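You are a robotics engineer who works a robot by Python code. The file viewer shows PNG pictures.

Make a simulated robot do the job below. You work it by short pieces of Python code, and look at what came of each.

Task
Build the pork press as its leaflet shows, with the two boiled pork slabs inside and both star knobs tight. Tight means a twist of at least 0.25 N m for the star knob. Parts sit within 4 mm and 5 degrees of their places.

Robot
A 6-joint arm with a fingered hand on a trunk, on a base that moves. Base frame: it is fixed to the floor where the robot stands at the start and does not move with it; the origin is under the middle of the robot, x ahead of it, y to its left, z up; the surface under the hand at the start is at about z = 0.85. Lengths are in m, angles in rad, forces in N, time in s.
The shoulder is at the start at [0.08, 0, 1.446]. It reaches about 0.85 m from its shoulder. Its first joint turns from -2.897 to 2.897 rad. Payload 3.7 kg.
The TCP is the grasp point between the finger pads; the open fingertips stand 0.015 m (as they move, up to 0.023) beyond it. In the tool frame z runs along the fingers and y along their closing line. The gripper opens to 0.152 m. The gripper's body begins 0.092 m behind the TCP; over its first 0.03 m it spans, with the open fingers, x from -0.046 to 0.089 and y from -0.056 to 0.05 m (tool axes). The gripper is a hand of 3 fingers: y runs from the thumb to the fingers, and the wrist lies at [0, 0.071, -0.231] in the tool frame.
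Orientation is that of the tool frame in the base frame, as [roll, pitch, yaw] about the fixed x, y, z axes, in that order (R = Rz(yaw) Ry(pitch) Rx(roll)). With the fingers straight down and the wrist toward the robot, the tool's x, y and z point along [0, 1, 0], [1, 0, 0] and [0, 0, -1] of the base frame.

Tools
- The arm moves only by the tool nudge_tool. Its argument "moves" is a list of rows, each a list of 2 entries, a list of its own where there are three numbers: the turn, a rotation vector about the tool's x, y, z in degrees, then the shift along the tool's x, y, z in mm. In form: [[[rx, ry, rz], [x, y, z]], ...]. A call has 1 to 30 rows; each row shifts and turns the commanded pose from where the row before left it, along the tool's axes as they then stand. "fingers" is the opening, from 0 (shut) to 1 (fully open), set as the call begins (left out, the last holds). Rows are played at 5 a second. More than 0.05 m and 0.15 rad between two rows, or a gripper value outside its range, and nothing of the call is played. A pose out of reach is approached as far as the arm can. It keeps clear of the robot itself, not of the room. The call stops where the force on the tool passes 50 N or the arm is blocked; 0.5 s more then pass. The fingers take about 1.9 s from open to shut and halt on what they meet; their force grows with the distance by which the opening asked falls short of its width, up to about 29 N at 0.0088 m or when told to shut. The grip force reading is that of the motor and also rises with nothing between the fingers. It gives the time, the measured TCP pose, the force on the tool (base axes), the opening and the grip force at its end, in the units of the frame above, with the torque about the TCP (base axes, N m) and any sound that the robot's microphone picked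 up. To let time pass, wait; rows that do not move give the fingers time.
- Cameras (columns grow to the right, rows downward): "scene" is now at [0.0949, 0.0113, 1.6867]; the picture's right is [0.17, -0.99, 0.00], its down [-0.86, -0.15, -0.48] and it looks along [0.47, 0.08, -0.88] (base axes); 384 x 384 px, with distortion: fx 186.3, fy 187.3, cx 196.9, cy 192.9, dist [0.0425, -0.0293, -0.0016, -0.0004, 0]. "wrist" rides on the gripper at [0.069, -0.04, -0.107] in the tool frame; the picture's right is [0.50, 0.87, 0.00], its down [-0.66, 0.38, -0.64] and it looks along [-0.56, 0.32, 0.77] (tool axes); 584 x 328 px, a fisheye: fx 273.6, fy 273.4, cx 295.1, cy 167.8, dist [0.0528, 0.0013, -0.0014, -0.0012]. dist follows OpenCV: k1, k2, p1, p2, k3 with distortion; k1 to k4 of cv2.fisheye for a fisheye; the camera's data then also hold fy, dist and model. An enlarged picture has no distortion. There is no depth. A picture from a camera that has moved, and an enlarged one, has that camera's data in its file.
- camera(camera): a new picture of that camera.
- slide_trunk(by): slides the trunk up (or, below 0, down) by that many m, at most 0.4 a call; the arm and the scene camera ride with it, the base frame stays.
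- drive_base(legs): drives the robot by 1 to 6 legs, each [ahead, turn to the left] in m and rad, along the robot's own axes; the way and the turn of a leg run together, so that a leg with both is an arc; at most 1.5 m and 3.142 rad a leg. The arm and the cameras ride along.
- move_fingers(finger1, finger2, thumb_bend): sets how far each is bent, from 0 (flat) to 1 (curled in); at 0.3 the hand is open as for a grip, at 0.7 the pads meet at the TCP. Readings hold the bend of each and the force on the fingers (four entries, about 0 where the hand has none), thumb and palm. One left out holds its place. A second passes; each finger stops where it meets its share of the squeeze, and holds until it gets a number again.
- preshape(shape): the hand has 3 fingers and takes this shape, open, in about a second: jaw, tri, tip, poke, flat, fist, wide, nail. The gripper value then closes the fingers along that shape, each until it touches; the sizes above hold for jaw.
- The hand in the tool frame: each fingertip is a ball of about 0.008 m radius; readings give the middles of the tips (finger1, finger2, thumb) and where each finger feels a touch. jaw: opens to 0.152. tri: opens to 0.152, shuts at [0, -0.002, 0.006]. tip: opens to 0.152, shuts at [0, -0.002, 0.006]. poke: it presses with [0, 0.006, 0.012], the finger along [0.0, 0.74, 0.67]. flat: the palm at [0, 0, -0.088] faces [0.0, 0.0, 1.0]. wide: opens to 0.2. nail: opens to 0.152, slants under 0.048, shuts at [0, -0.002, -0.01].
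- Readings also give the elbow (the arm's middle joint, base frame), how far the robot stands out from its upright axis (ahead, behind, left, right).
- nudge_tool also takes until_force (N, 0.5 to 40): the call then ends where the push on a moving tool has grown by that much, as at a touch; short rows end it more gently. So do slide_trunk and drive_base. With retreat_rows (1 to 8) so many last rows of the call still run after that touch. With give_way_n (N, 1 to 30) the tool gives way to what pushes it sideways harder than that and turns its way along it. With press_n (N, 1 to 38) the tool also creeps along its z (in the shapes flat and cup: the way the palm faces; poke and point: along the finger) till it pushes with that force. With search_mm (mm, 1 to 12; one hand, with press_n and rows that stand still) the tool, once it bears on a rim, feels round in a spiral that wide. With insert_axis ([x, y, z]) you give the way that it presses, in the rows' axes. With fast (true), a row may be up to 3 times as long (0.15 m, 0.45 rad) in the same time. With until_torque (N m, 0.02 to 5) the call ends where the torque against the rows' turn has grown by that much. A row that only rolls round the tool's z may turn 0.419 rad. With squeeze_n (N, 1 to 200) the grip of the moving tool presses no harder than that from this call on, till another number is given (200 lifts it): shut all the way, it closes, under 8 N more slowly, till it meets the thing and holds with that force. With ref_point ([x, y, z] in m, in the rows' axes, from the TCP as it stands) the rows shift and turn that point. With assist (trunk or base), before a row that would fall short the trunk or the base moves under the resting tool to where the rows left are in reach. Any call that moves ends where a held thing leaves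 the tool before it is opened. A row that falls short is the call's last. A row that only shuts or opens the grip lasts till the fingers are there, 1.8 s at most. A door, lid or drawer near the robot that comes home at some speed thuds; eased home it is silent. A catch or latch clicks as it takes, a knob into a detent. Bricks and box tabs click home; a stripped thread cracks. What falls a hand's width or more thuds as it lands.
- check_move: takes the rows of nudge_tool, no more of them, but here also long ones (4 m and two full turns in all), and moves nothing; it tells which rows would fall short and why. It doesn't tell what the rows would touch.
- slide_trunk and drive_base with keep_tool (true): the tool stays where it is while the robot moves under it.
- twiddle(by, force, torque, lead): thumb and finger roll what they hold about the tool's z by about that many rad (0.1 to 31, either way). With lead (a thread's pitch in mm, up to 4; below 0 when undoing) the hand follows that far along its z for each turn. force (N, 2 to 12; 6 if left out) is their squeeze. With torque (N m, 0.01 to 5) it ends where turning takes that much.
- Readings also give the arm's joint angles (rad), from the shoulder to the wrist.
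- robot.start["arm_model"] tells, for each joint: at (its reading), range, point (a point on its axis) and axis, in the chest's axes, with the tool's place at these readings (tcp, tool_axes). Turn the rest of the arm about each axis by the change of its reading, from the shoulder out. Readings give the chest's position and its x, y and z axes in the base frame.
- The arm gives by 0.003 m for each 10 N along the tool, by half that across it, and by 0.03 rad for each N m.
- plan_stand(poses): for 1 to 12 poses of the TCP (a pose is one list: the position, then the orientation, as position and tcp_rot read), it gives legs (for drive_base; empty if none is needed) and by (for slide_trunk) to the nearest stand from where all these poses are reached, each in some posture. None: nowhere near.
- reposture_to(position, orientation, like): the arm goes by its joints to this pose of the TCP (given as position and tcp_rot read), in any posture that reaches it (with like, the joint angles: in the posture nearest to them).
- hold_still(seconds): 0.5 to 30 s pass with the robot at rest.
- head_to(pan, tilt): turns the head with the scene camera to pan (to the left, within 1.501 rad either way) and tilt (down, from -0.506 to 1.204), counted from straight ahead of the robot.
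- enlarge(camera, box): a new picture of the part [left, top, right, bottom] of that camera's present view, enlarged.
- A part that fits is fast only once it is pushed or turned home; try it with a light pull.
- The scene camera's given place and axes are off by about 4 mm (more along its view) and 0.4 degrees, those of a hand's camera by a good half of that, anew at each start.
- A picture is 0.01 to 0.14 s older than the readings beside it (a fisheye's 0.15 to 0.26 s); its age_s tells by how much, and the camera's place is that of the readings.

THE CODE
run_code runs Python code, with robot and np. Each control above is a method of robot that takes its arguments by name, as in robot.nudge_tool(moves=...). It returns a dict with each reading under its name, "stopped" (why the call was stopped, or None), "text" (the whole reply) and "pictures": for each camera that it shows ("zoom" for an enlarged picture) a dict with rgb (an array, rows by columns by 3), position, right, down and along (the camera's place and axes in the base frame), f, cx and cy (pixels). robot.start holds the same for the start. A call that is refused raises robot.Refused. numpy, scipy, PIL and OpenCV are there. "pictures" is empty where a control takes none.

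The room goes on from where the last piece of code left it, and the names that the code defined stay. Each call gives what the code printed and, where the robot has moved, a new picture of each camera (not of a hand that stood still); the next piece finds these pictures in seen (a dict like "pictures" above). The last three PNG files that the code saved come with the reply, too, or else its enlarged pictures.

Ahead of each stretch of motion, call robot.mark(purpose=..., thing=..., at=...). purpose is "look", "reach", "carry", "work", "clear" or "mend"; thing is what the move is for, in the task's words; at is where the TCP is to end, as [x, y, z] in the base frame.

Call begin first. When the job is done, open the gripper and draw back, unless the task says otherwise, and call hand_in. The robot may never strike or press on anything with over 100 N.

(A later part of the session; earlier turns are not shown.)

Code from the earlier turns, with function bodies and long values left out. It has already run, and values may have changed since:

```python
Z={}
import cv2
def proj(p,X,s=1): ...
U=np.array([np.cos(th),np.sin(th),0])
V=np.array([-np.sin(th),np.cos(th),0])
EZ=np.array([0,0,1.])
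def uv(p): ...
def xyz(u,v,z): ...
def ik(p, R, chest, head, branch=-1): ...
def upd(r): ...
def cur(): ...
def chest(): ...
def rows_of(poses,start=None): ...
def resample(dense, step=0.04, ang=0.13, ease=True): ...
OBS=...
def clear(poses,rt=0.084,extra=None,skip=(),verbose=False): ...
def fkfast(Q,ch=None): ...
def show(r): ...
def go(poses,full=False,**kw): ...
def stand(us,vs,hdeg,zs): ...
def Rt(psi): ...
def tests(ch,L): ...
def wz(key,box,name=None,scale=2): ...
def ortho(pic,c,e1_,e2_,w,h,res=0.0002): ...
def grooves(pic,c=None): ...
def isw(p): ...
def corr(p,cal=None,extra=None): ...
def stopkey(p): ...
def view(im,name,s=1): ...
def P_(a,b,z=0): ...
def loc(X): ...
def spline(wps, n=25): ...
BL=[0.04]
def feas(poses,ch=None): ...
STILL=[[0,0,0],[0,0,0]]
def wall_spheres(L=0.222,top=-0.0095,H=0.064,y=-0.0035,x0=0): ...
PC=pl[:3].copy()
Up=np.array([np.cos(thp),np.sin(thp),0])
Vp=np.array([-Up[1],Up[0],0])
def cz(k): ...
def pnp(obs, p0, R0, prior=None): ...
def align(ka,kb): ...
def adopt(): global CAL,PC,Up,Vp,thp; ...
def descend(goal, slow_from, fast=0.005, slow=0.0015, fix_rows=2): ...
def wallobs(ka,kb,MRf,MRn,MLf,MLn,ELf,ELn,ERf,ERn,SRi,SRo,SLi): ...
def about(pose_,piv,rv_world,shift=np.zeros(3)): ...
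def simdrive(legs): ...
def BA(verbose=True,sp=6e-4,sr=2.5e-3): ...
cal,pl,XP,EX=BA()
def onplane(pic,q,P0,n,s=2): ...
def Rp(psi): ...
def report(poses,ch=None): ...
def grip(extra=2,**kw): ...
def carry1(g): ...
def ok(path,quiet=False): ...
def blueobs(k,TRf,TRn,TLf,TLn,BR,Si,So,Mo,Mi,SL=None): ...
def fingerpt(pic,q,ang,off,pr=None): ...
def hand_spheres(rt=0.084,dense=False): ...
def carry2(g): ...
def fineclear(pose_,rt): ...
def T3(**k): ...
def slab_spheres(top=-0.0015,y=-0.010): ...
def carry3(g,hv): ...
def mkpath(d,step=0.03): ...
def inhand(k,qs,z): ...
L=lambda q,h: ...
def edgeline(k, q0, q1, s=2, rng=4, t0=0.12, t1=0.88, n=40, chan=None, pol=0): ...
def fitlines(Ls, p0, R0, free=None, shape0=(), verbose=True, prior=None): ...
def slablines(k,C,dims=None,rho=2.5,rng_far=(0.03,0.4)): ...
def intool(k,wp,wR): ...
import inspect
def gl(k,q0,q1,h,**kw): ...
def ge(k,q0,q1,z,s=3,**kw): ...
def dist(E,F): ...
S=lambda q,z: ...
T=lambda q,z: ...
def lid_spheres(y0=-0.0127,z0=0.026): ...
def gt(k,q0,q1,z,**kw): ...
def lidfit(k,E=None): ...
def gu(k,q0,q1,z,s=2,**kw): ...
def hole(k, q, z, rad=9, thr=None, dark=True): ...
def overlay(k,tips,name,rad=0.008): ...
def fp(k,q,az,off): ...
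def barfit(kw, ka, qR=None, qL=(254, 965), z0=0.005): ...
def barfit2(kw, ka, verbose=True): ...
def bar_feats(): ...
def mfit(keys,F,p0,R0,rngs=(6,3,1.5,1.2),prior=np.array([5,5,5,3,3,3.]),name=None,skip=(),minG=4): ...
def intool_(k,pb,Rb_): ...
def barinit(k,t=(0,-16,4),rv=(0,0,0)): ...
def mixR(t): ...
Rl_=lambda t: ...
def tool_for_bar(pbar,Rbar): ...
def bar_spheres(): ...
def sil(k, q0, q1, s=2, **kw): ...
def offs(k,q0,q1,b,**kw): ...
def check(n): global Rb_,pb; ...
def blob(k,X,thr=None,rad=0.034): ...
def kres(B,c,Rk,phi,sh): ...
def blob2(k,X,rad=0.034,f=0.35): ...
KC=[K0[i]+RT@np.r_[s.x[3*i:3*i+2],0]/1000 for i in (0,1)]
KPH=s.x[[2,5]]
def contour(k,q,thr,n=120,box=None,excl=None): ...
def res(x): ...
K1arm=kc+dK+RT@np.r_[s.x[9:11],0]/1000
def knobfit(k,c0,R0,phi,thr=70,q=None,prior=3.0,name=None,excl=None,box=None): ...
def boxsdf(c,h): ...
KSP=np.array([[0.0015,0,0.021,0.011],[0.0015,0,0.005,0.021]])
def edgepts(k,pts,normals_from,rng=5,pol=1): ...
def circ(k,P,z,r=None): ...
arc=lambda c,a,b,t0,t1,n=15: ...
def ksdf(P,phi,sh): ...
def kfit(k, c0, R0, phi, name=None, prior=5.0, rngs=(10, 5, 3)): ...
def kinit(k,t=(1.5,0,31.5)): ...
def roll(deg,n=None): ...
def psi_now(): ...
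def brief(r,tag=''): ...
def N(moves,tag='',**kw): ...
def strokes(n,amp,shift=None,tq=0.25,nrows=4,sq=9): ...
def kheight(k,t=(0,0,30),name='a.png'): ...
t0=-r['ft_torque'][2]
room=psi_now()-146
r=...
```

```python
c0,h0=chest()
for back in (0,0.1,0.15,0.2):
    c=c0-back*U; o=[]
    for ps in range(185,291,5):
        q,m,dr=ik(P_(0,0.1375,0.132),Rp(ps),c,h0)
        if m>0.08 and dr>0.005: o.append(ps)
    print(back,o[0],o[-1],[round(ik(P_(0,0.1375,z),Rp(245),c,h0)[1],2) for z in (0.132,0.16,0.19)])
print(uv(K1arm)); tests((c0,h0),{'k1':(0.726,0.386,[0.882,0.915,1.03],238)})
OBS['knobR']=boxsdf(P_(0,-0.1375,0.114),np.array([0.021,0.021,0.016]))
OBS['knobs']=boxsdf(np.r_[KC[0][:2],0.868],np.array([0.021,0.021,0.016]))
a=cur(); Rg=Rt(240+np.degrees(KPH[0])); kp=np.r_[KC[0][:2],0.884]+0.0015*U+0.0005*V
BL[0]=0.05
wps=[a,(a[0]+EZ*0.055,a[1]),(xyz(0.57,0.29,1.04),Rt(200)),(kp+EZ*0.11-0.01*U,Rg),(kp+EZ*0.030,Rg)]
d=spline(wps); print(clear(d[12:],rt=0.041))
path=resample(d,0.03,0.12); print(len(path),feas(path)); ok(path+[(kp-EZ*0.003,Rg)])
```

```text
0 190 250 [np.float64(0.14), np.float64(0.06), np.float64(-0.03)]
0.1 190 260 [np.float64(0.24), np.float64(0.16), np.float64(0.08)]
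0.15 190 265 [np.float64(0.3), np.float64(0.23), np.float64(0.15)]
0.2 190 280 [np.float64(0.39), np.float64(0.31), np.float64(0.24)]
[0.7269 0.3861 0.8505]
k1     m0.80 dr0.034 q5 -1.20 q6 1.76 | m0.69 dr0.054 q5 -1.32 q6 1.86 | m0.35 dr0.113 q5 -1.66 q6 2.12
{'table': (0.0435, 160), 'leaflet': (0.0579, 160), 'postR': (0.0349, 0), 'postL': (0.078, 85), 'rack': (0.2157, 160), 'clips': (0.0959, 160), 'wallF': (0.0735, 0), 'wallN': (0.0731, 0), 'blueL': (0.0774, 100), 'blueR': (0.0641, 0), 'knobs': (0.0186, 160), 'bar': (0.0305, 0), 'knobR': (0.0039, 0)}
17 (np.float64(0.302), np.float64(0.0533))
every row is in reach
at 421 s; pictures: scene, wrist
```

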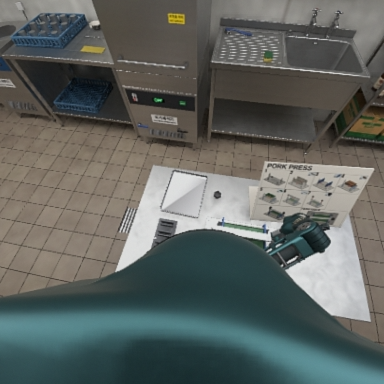

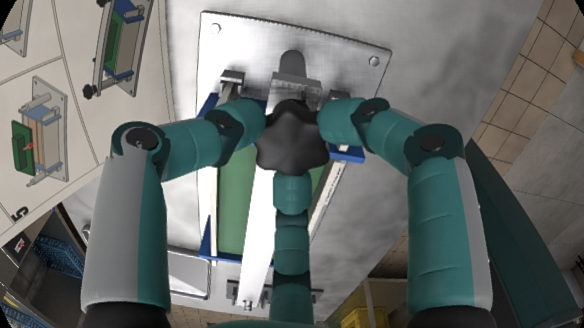

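```python
wz('w79w',[0,0,584,328])
robot.mark(purpose='clear',thing='star knob',at=[float(x) for x in cur()[0]+EZ*0.05])
r=N([STILL]*2,'open',fingers=0.42)
robot.mark(purpose='reach',thing='second star knob',at=[float(x) for x in kp])
a=cur(); wps[0]=a; wps[1]=(a[0]+EZ*0.055,a[1]); d=spline(wps); path=resample(d,0.03,0.12)
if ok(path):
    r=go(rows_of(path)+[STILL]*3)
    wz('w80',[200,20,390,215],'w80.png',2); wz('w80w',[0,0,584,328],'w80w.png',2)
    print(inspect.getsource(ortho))
```

```text
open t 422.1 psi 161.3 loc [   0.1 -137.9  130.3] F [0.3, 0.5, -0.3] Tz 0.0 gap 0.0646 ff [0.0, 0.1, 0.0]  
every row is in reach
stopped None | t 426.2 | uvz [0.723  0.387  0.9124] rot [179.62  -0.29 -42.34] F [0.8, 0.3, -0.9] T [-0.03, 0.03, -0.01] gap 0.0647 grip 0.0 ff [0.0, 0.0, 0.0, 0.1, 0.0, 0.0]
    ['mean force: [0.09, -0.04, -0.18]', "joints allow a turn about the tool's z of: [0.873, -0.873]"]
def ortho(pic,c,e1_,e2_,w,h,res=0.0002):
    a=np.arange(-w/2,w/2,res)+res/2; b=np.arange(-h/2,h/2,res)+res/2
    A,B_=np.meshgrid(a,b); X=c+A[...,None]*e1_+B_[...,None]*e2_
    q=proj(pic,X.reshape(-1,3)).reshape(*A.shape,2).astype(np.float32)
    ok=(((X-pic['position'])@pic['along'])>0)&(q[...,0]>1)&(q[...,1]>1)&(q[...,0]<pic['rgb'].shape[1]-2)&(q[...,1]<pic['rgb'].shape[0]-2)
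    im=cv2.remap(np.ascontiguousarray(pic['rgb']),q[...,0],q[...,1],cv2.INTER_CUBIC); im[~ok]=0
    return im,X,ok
at 426 s; pictures: scene, wrist, w80.png, w80w.png
```

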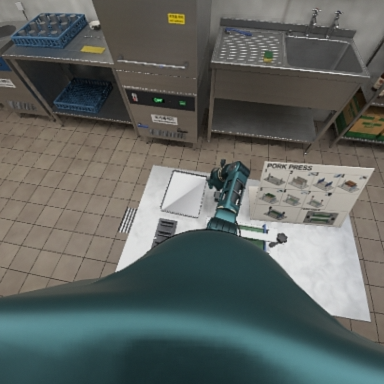

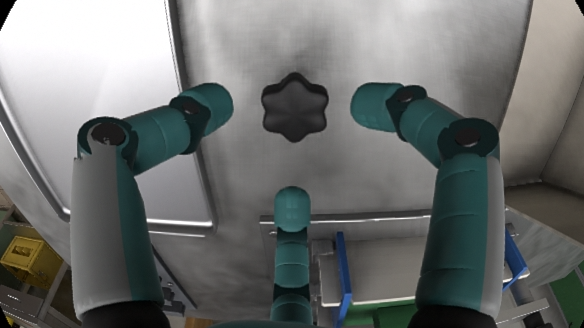

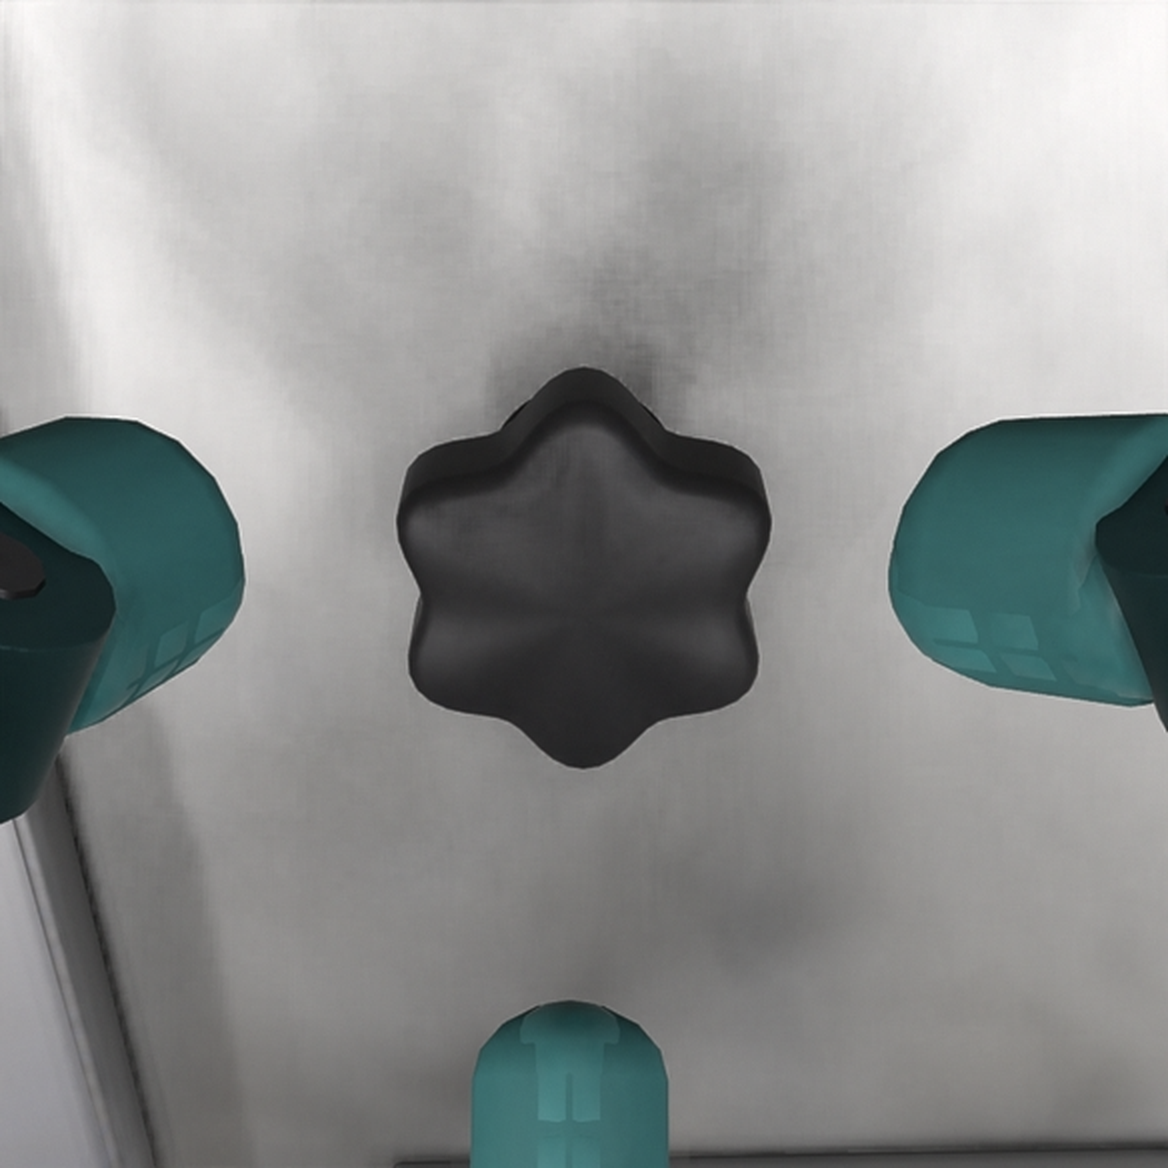

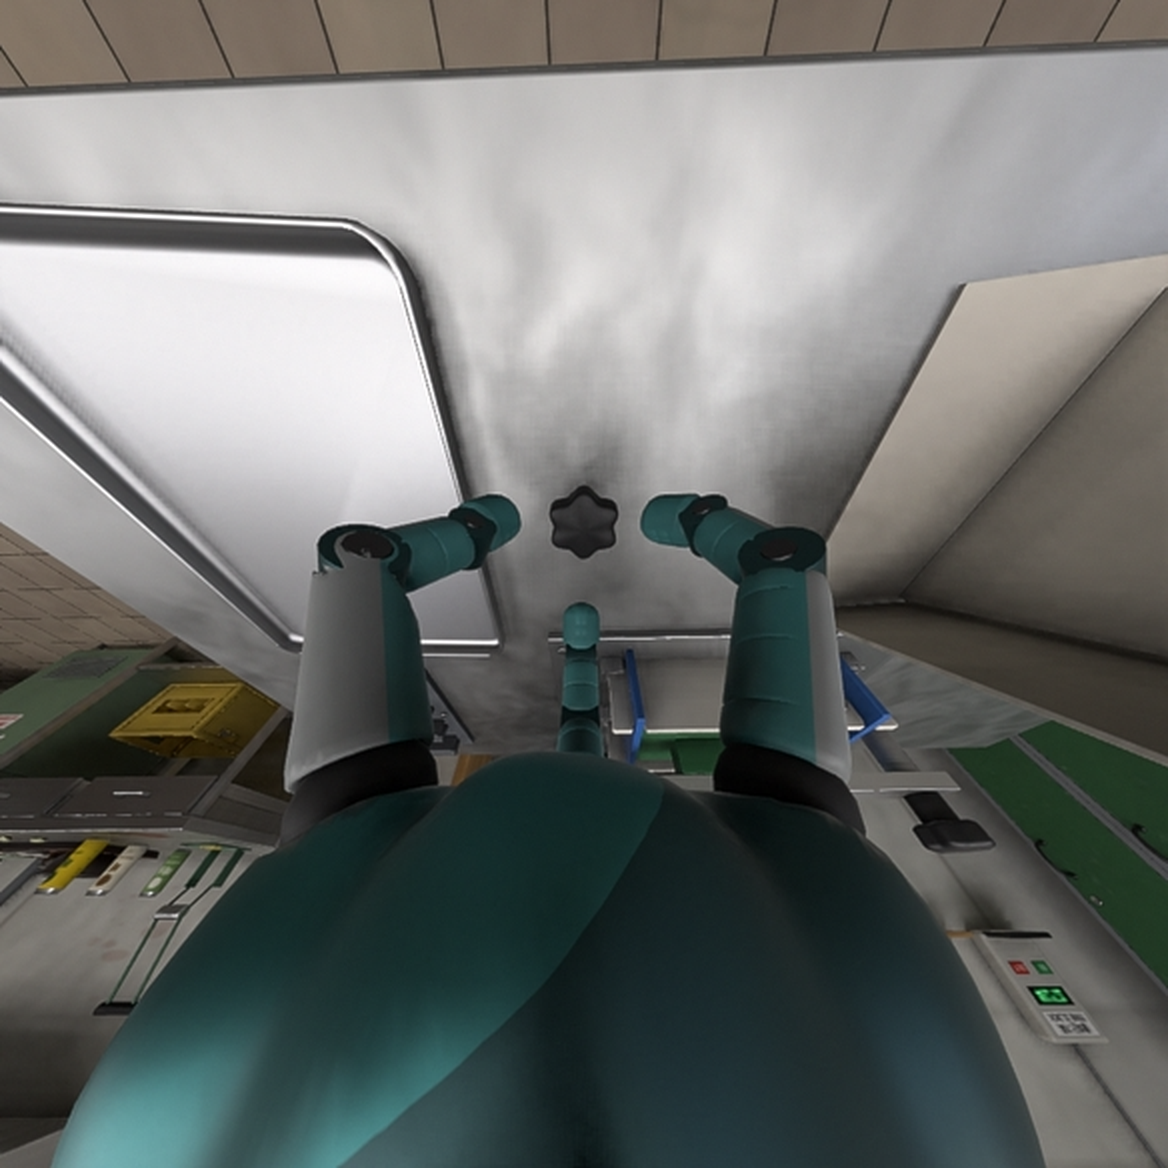

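```python
cc,Rk=kfit('w80',*kinit('w80',(1,-2,62)),np.radians(30),prior=0.3,rngs=(14,8,5,3))
tiles=[]
for k in ['w47','w79w','w63']:
    im,X,ok_=ortho(cz(k),xyz(-0.4,0.3,0.0),-V,-U,2.4,2.0,0.004); im=np.ascontiguousarray((255*(im/255.)**0.7).astype(np.uint8))
    px=lambda u,v:(int((0.3+1.2-v)/0.004),int((-0.4+1.0-u)/0.004))
    cv2.rectangle(im,px(0.17-0.268,0.404+0.304),px(0.17+0.39,0.404-0.304),(255,255,0),1); cv2.rectangle(im,px(-0.03-0.268,0.404+0.304),px(0.17-0.268,0.404-0.304),(255,0,0),1)
    tiles.append(im)
view(np.concatenate(tiles,1),'a.png')
wz('w80k',[470,240,584,328],'b.png',2)
None
```

```text
n 143 fit 0.03 sd [0.1  0.08 0.1  0.18 0.19 0.11] 
 bottom in tool [ 3.69 -0.65 60.56] top [ 3.85 -0.56 28.56] 
 bottom in box [206.44 132.18  -9.16] top [206.5  132.28  22.84] lean a,b deg [0.11 0.18] dphi -0.0
at 426 s; pictures: a.png, b.png
```

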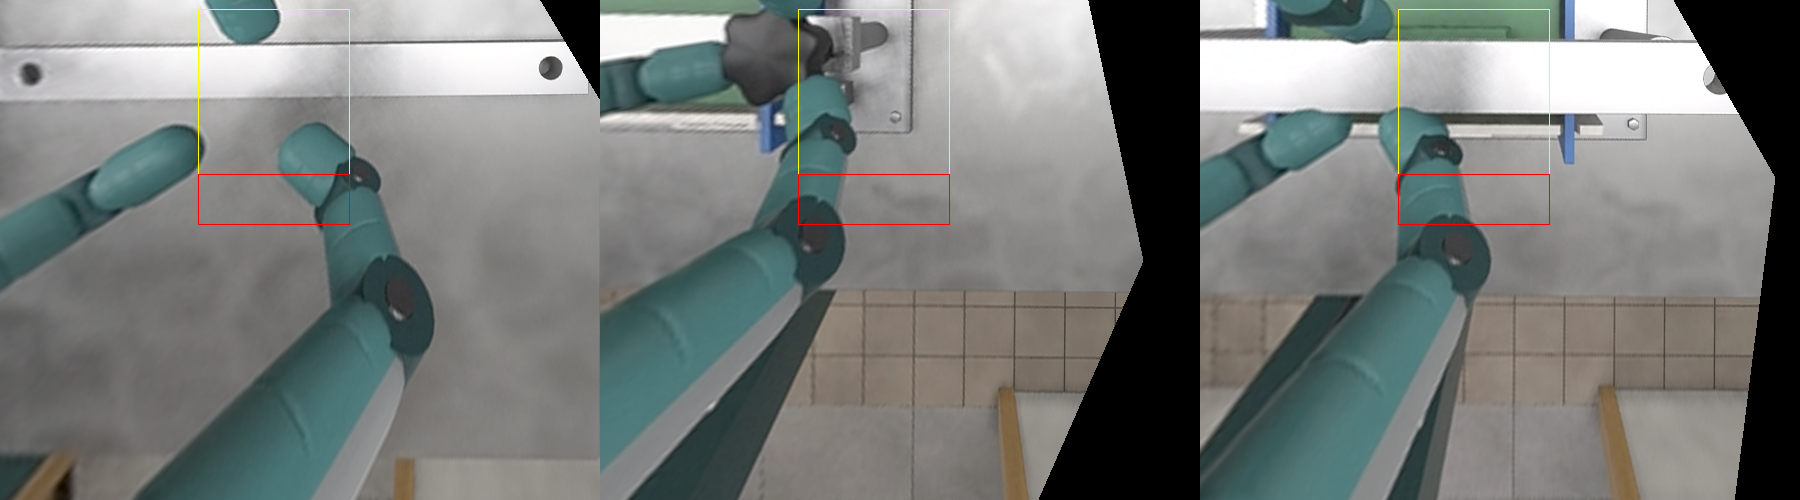

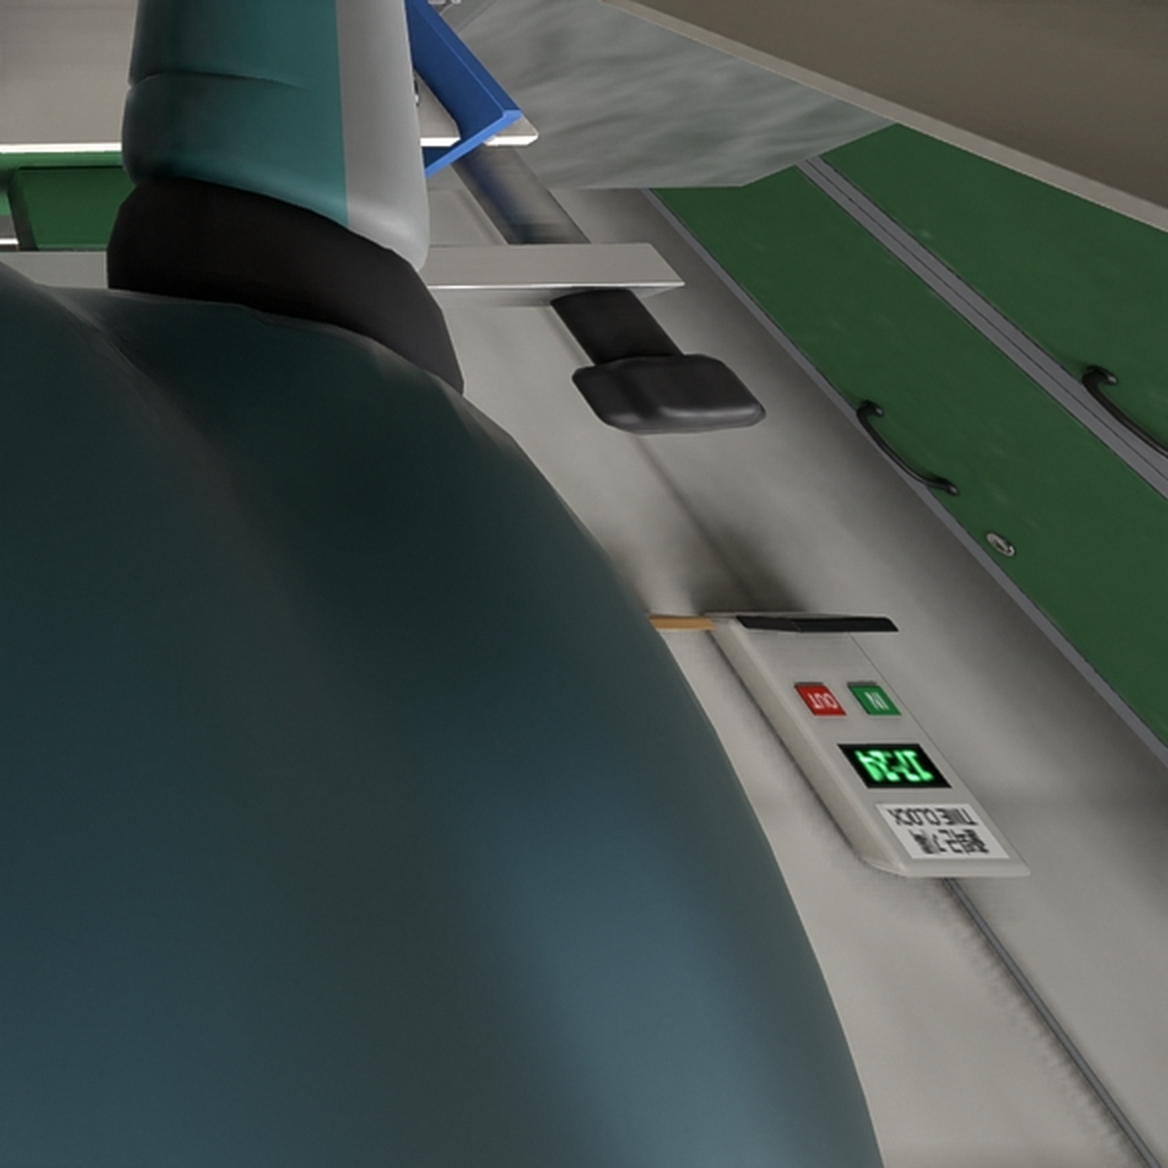

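```python
p,R=cur()
gp=p+R@np.array([0.0035,-0.0005,0.0293])
path=descend((gp,R),0.890,fast=0.008,slow=0.0035,fix_rows=2); print(len(path))
if ok(path):
    r=go(rows_of(path)+[STILL])
    r=go([STILL]*4,fingers=0.0,squeeze_n=14); print(r['fingertips'])
    wz('w81',[200,20,390,215])
    cc,Rk=kfit('w81',*kinit('w81',(0,0,31)),np.radians(30),name='a.png',rngs=(14,8,5,3))
```

```text
6
every row is in reach
stopped None | t 427.7 | uvz [0.7286 0.3851 0.8843] rot [179.62  -0.29 -42.34] F [-0.3, 0.1, 0.2] T [-0.02, 0.02, 0.01] gap 0.0647 grip 0.0 ff [0.0, 0.0, 0.0, 0.0, 0.0, 0.1]
    ["joints allow a turn about the tool's z of: [0.873, -0.524]"]
stopped None | t 429.9 | uvz [0.7282 0.3853 0.8841] rot [179.62  -0.29 -42.34] F [-0.1, -0.8, -0.5] T [0.0, -0.02, -0.02] gap 0.0305 grip 9.5 ff [8.4, 9.4, 0.0, 0.0, 10.2, 0.0]
    ['mean force: [-0.17, -0.02, 0.24]', 'touch: [[0.0161, 0.009, 0.0063], [-0.0142, 0.0078, 0.0062], [-0.0006, -0.0187, 0.0062]]', "joints allow a turn about the tool's z of: [0.873, -0.524]"]
[[0.021, 0.0118, 0.0061], [-0.0198, 0.0108, 0.0057], [0.0, -0.0233, 0.0056]]
n 100 fit 0.02 sd [0.1  0.09 0.12 0.22 0.22 0.22] 
 bottom in tool [ 1.88 -0.53 33.02] top [ 2.02 -0.92  1.03] 
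 bottom in box [210.01 131.6   -9.93] top [210.31 132.12  22.06] lean a,b deg [0.54 0.93] dphi 0.1
at 430 s; pictures: scene, wrist, a.png
```

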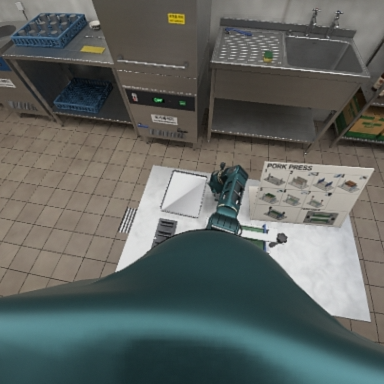

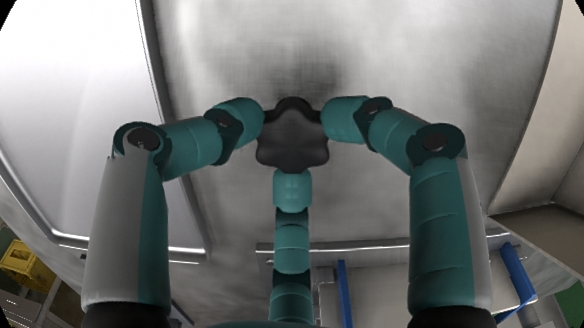

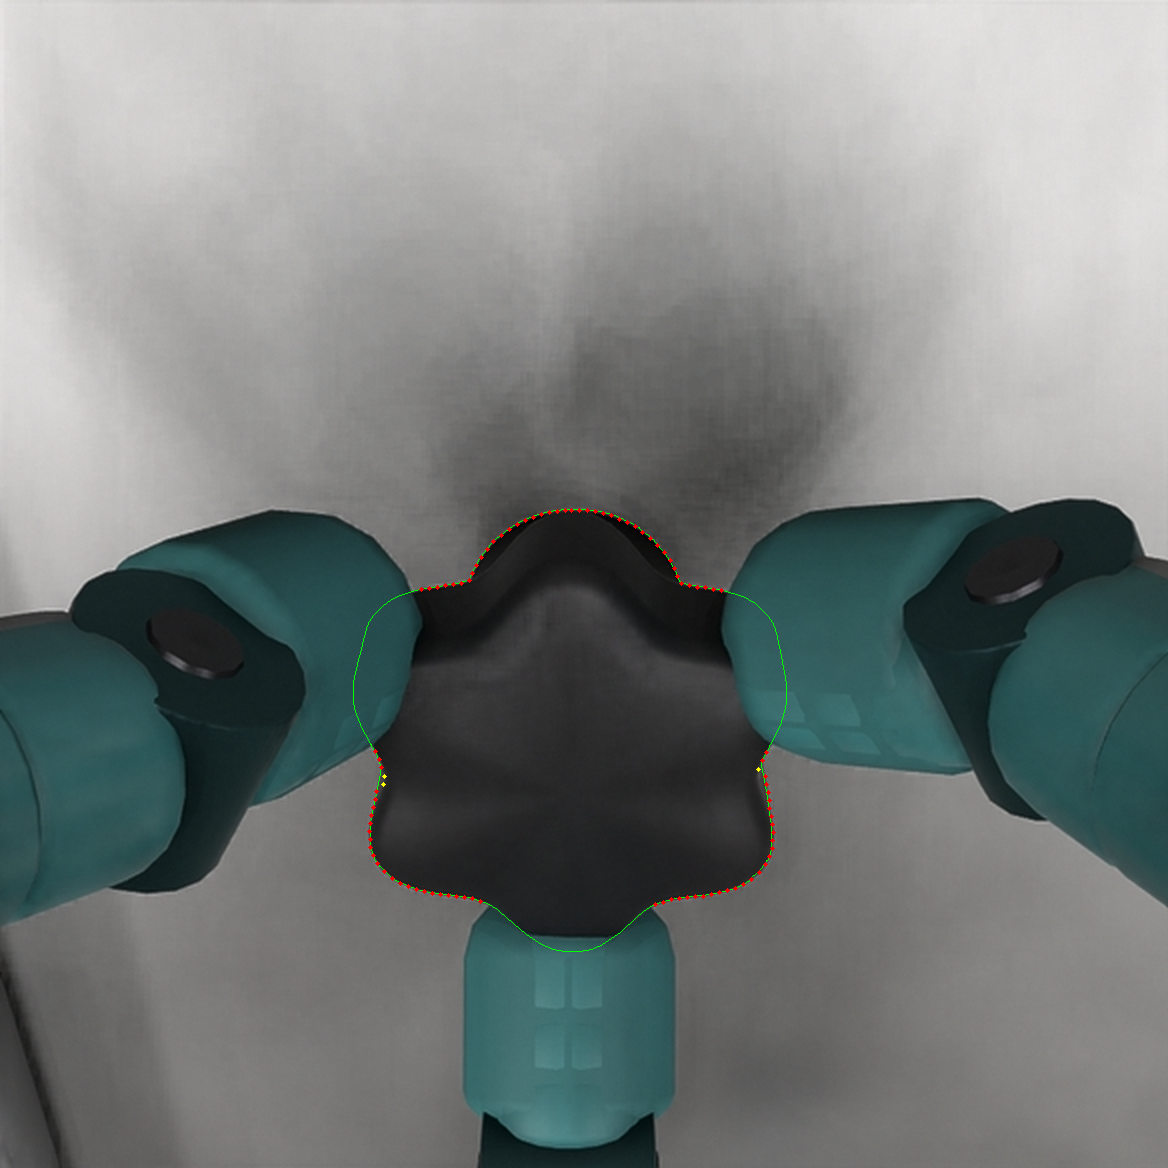

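```python
a=cur(); post=P_(0,0.1375,0); up_=uv(post); print(up_)
Rk_=Rp(262); top=(xyz(0.7265,up_[1]-0.0002,1.024)-Rk_@np.array([0.0012,0,0]),Rk_)
BL[0]=0.02
d=spline([a,(a[0]+EZ*0.04,a[1]),top]); print(clear(d[10:],rt=0.028,extra=KSP,skip=('knobs',)))
path=resample(d,0.03,0.1); print(len(path),feas(path))
back=0.7265-up_[0]; print(back)
print(clear([(top[0]-U*t,Rk_) for t in np.linspace(0,back,20)],rt=0.028,extra=KSP,skip=('knobs',)))
if ok(path):
    robot.mark(purpose='carry',thing='second star knob',at=[float(x) for x in post+EZ*0.138])
    r=go(rows_of(path))
    r=upd(robot.drive_base(legs=[[-float(back),0.0]])); show(r); print(r['robot x, y, heading'])
    r=go([STILL]*2); print(loc(cur()[0]))
    wz('w82',[200,20,390,215],'w82.png',2); wz('w82w',[100,0,500,260],'w82w.png',2)
```

```text
[0.5202 0.3916 0.861 ]
{'table': (0.0051, 0), 'leaflet': (0.0522, 0), 'postR': (0.2368, 0), 'postL': (0.1259, 0), 'rack': (0.2136, 0), 'clips': (0.0934, 0), 'wallF': (0.0883, 0), 'wallN': (0.1846, 0), 'blueL': (0.0779, 0), 'blueR': (0.2054, 0), 'bar': (0.1228, 20), 'knobR': (0.2061, 0)}
7 (np.float64(0.17), np.float64(0.0422))
0.20632664775063336
{'table': (0.137, 0), 'leaflet': (0.1015, 0), 'postR': (0.2446, 19), 'postL': (0.02, 19), 'rack': (0.1993, 16), 'clips': (0.1118, 14), 'wallF': (0.0714, 15), 'wallN': (0.0834, 19), 'blueL': (0.0782, 19), 'blueR': (0.2185, 19), 'bar': (0.0335, 19), 'knobR': (0.2208, 19)}
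every row is in reach
stopped None | t 431.8 | uvz [0.7251 0.3894 1.0245] rot [-179.85    0.11  -18.74] F [0.0, -0.2, -0.2] T [-0.01, 0.0, 0.01] gap 0.0304 grip 9.5 ff [9.5, 10.4, 0.0, 0.0, 10.8, 0.1]
    ['touch: [[0.0156, 0.0088, 0.0061], [-0.0145, 0.0082, 0.006], [-0.0004, -0.0178, 0.0055]]', "joints allow a turn about the tool's z of: [1.222, -0.349]"]
stopped None | t 434.0 | uvz [0.5169 0.392  1.0246] rot [-179.85    0.11  -18.68] F [-0.3, 0.5, -0.5] T [0.01, -0.01, -0.02] gap 0.0307 grip 9.9 ff [9.4, 10.1, 0.1, 0.0, 10.8, 0.1]
[0.0361, 0.4048, -0.177]
stopped None | t 434.9 | uvz [0.5172 0.3919 1.0243] rot [-179.85    0.11  -18.68] F [-0.2, 0.5, -0.6] T [0.04, -0.02, 0.05] gap 0.0305 grip 9.9 ff [9.3, 10.1, 0.1, 0.0, 10.7, 0.0]
    ['mean force: [-0.1, -0.14, -0.01]', 'touch: [[0.0164, 0.0093, 0.0061], [-0.0142, 0.0078, 0.0063], [0.0, -0.0178, 0.0061]]', "joints allow a turn about the tool's z of: [1.222, -0.349]"]
[ -2.9455 137.8299 163.2837]
at 435 s; pictures: scene, wrist, w82.png, w82w.png
```

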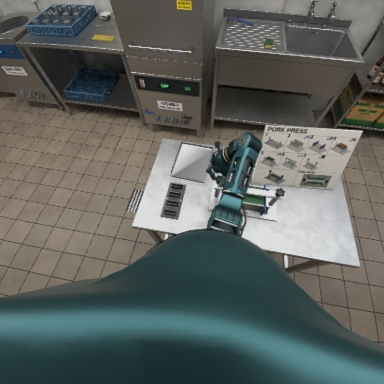

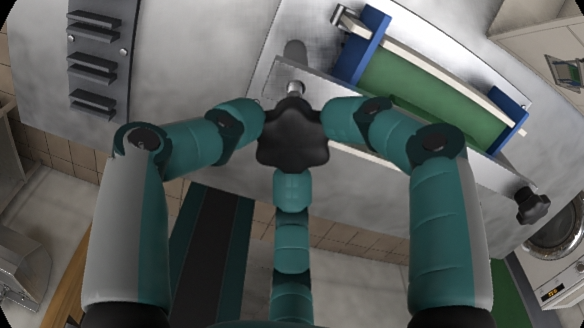

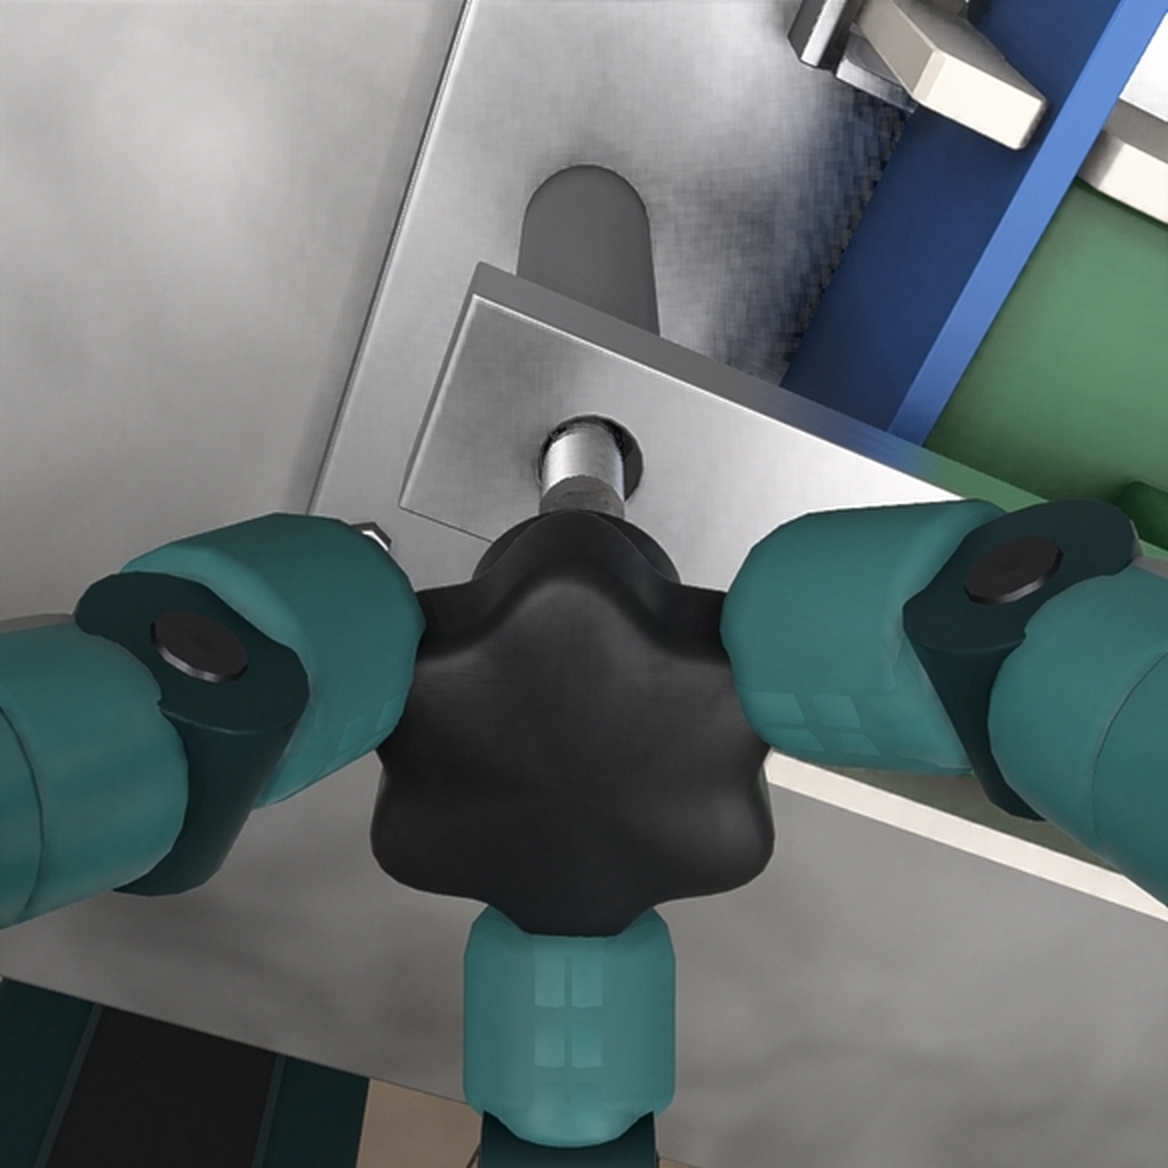

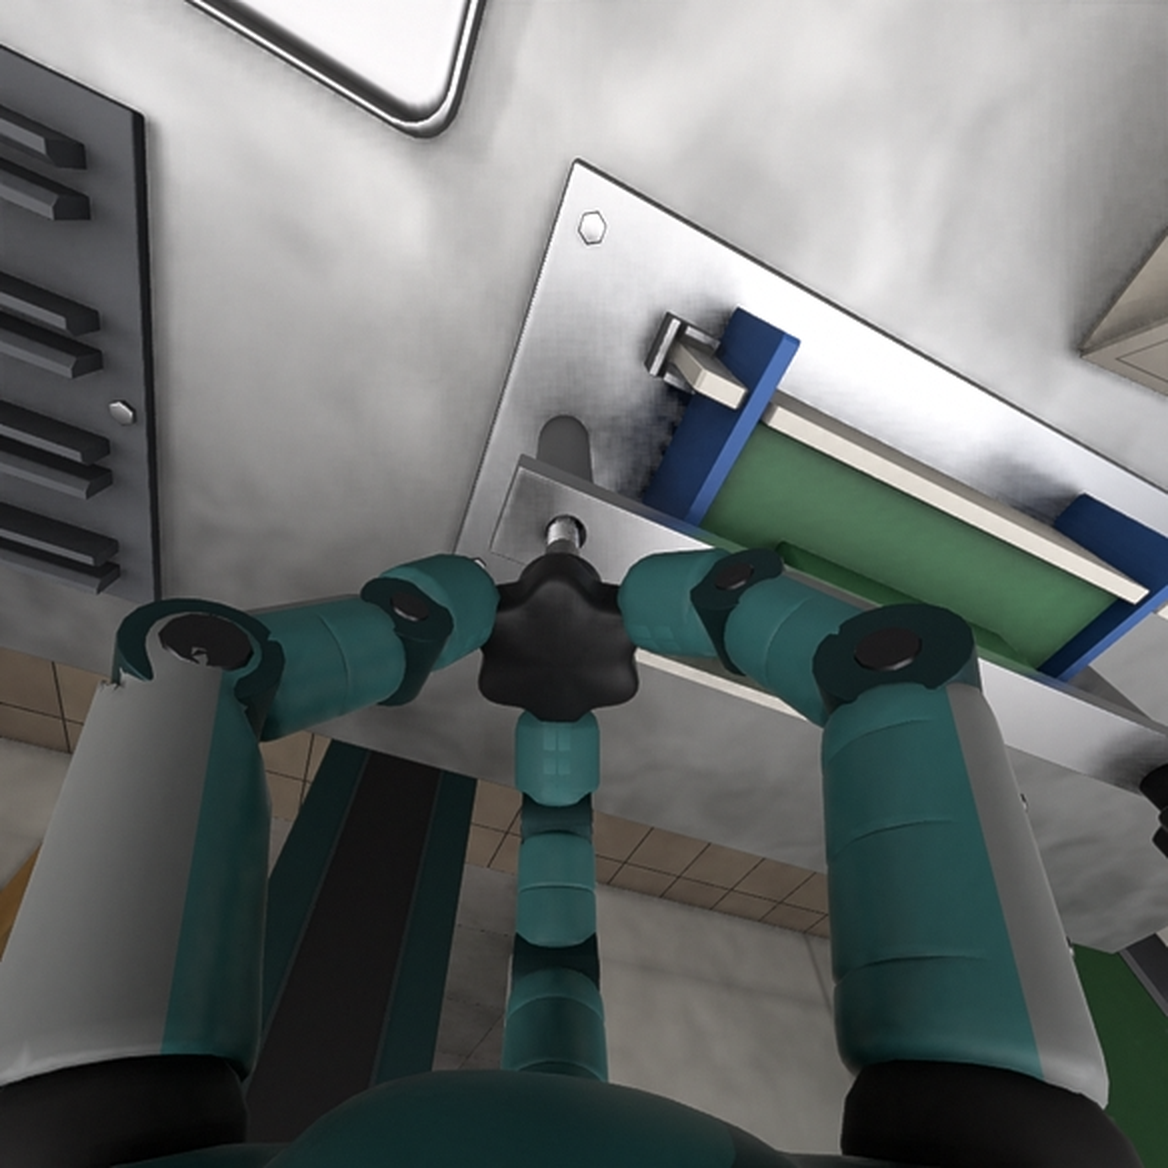

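```python
print(stopkey(Z['w82']),list(EX.keys()))
P=edgepts('w82',arc((587,222),62,57,5,175),(587,222)); print('post foot',circ('w82',P,PC[2]),circ('w82',P,PC[2],10.9))
P=edgepts('w82',arc((591,461),52,46,-35,150),(591,461),rng=3); print('bar hole',circ('w82',P,PC[2]+0.0975))
print('post sides',offs('w82',(524,222),(517,272),137.5,rng=3),offs('w82',(649,222),(660,333),137.5,rng=3))
w=cz('w82'); print('bar corners',L((473,295),0.0975),L((400,506),0.0975),'cam',loc(w['position']))
w=cz('w82w'); print('bolt',L((593,227),0.003))
cc,Rk=kfit('w82',*kinit('w82',(1.2,-0.3,32.5)),np.radians(30),name='a.png',rngs=(10,5,3))
```

```text
(True, np.float64(0.66), np.float64(0.305), np.float64(1.131)) [(False, np.float64(0.095), np.float64(0.011), np.float64(1.687)), (False, np.float64(0.204), np.float64(0.142), np.float64(1.687)), (True, np.float64(0.424), np.float64(0.085), np.float64(1.149)), (True, np.float64(0.497), np.float64(0.04), np.float64(1.03)), (True, np.float64(0.527), np.float64(0.09), np.float64(1.039)), (True, np.float64(0.536), np.float64(0.097), np.float64(1.13)), (True, np.float64(0.629), np.float64(0.068), np.float64(1.056)), (True, np.float64(0.658), np.float64(0.416), np.float64(1.082)), (True, np.float64(0.662), np.float64(0.419), np.float64(1.023))]
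post foot (array([ -0.52, 137.44,  10.91]), np.float64(0.05)) (array([ -0.51, 137.44,  10.9 ]), np.float64(0.05))
bar hole (array([  0.63, 136.91,   6.21]), np.float64(0.27))
post sides (array([11.04, 11.04]), array([-0.97, -0.23]), 40, 0.03) (array([-10.78, -10.75]), array([-0.87, -0.5 ]), 40, 0.07)
bar corners [ 14.2 156.7  97.5] [-13.1 156.6  97.5] cam [ 69.6884 165.2858 267.759 ]
bolt [ 69.8 155.2   3. ]
n 98 fit 0.02 sd [0.09 0.09 0.11 0.23 0.21 0.24] 
 bottom in tool [ 2.1  -0.26 32.3 ] top [ 2.22 -0.53  0.31] 
 bottom in box [ -0.88 137.9  130.98] top [ -0.68 138.05 162.97] lean a,b deg [0.37 0.29] dphi 0.0
at 435 s; pictures: a.png
```

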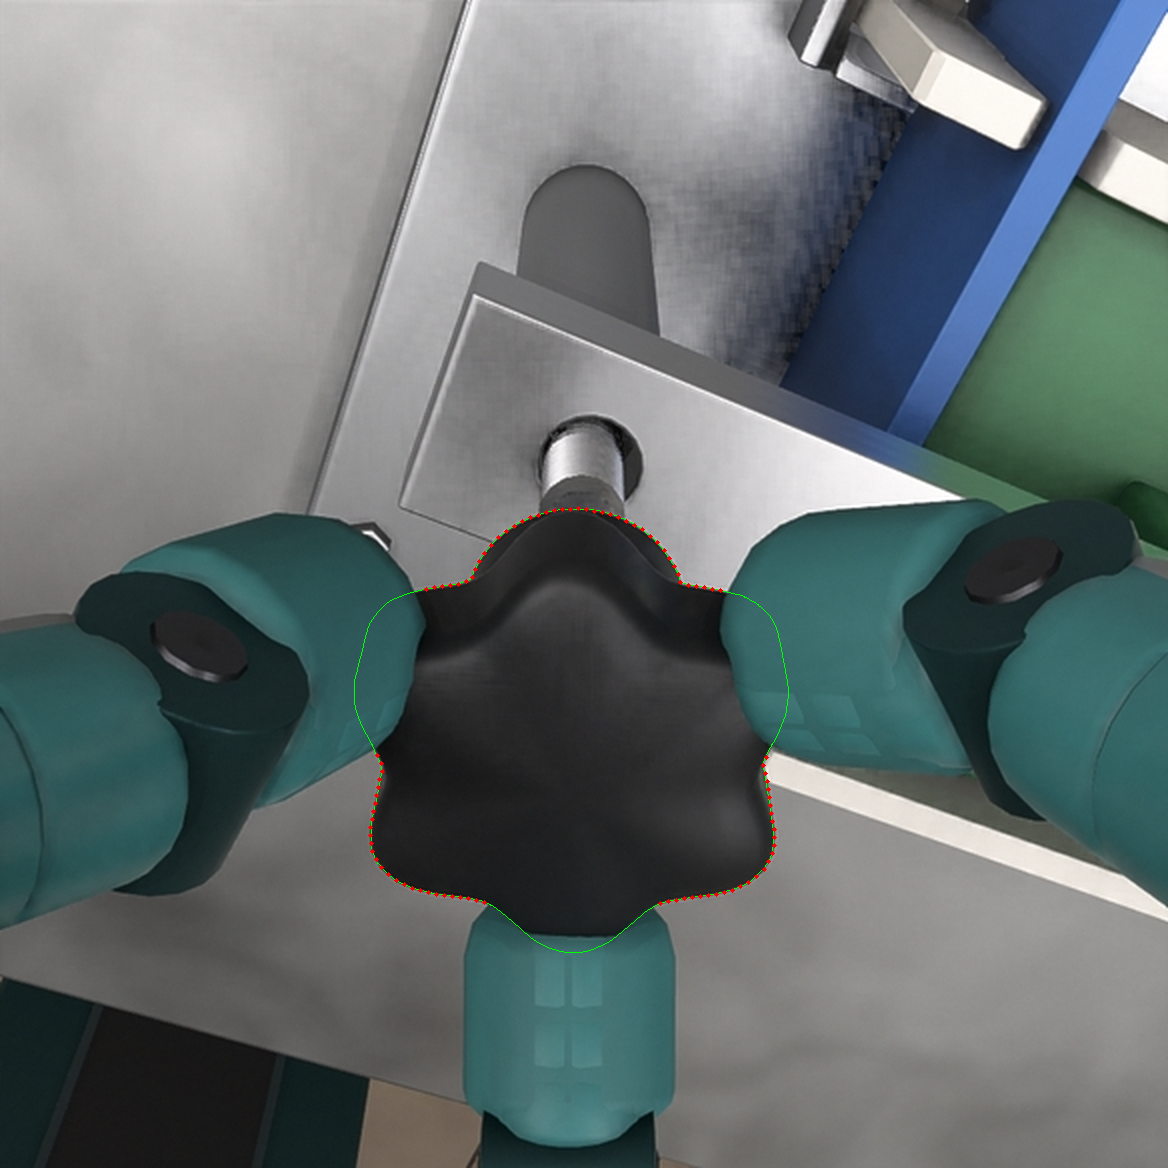

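```python
def postfit(k):
    c=cz(k); P0=P_(0,0.1375,0); cam=loc(c['position'])[:2]; d=cam-[0,137.5]; t0=np.arctan2(d[1],d[0])
    pts=[proj(c,P_(0.0109*np.cos(t),0.1375+0.0109*np.sin(t),0),2)[0] for t in t0+np.radians(np.linspace(-80,80,17))]
    P=edgepts(k,pts,proj(c,P0,2)[0],rng=7); x,e=circ(k,P,PC[2],10.9); print('post',x,e); return x[:2]
a=cur()
goal=(a[0]+Up*0.0004-Vp*0.0008-EZ*0.016,a[1])
r=go(rows_of(descend(goal,1.0,fast=0.004,slow=0.004,fix_rows=2))+[STILL]*3); print(loc(cur()[0]))
wz('w83',[200,20,390,215]); pf=postfit('w83')
cc,Rk=kfit('w83',*kinit('w83',(1.8,-0.3,32.3)),np.radians(30),name='a.png',rngs=(10,5,3)); print('knob - post',loc(cc)[:2]-pf)
```

```text
stopped None | t 436.8 | uvz [0.5182 0.3903 1.0081] rot [-179.85    0.11  -18.68] F [0.0, 0.3, -1.1] T [-0.01, 0.02, 0.0] gap 0.03 grip 9.5 ff [8.7, 9.9, 0.0, 0.0, 10.4, 0.0]
    ['mean force: [0.27, 0.14, -0.53]', 'touch: [[0.0166, 0.0088, 0.0062], [-0.0141, 0.0072, 0.006], [-0.0005, -0.0181, 0.0062]]', "joints allow a turn about the tool's z of: [1.222, -0.349]"]
[ -2.0155 136.1761 147.0837]
post [  0.33 137.3   10.9 ] 0.1
n 89 fit 0.02 sd [0.1  0.09 0.13 0.25 0.22 0.27] 
 bottom in tool [ 2.24 -0.06 31.7 ] top [ 2.56 -0.21 -0.3 ] 
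 bottom in box [  0.17 136.02 115.38] top [  0.55 136.04 147.38] lean a,b deg [0.69 0.03] dphi -0.0
knob - post [-0.1647 -1.2768]
at 437 s; pictures: scene, wrist, a.png
```

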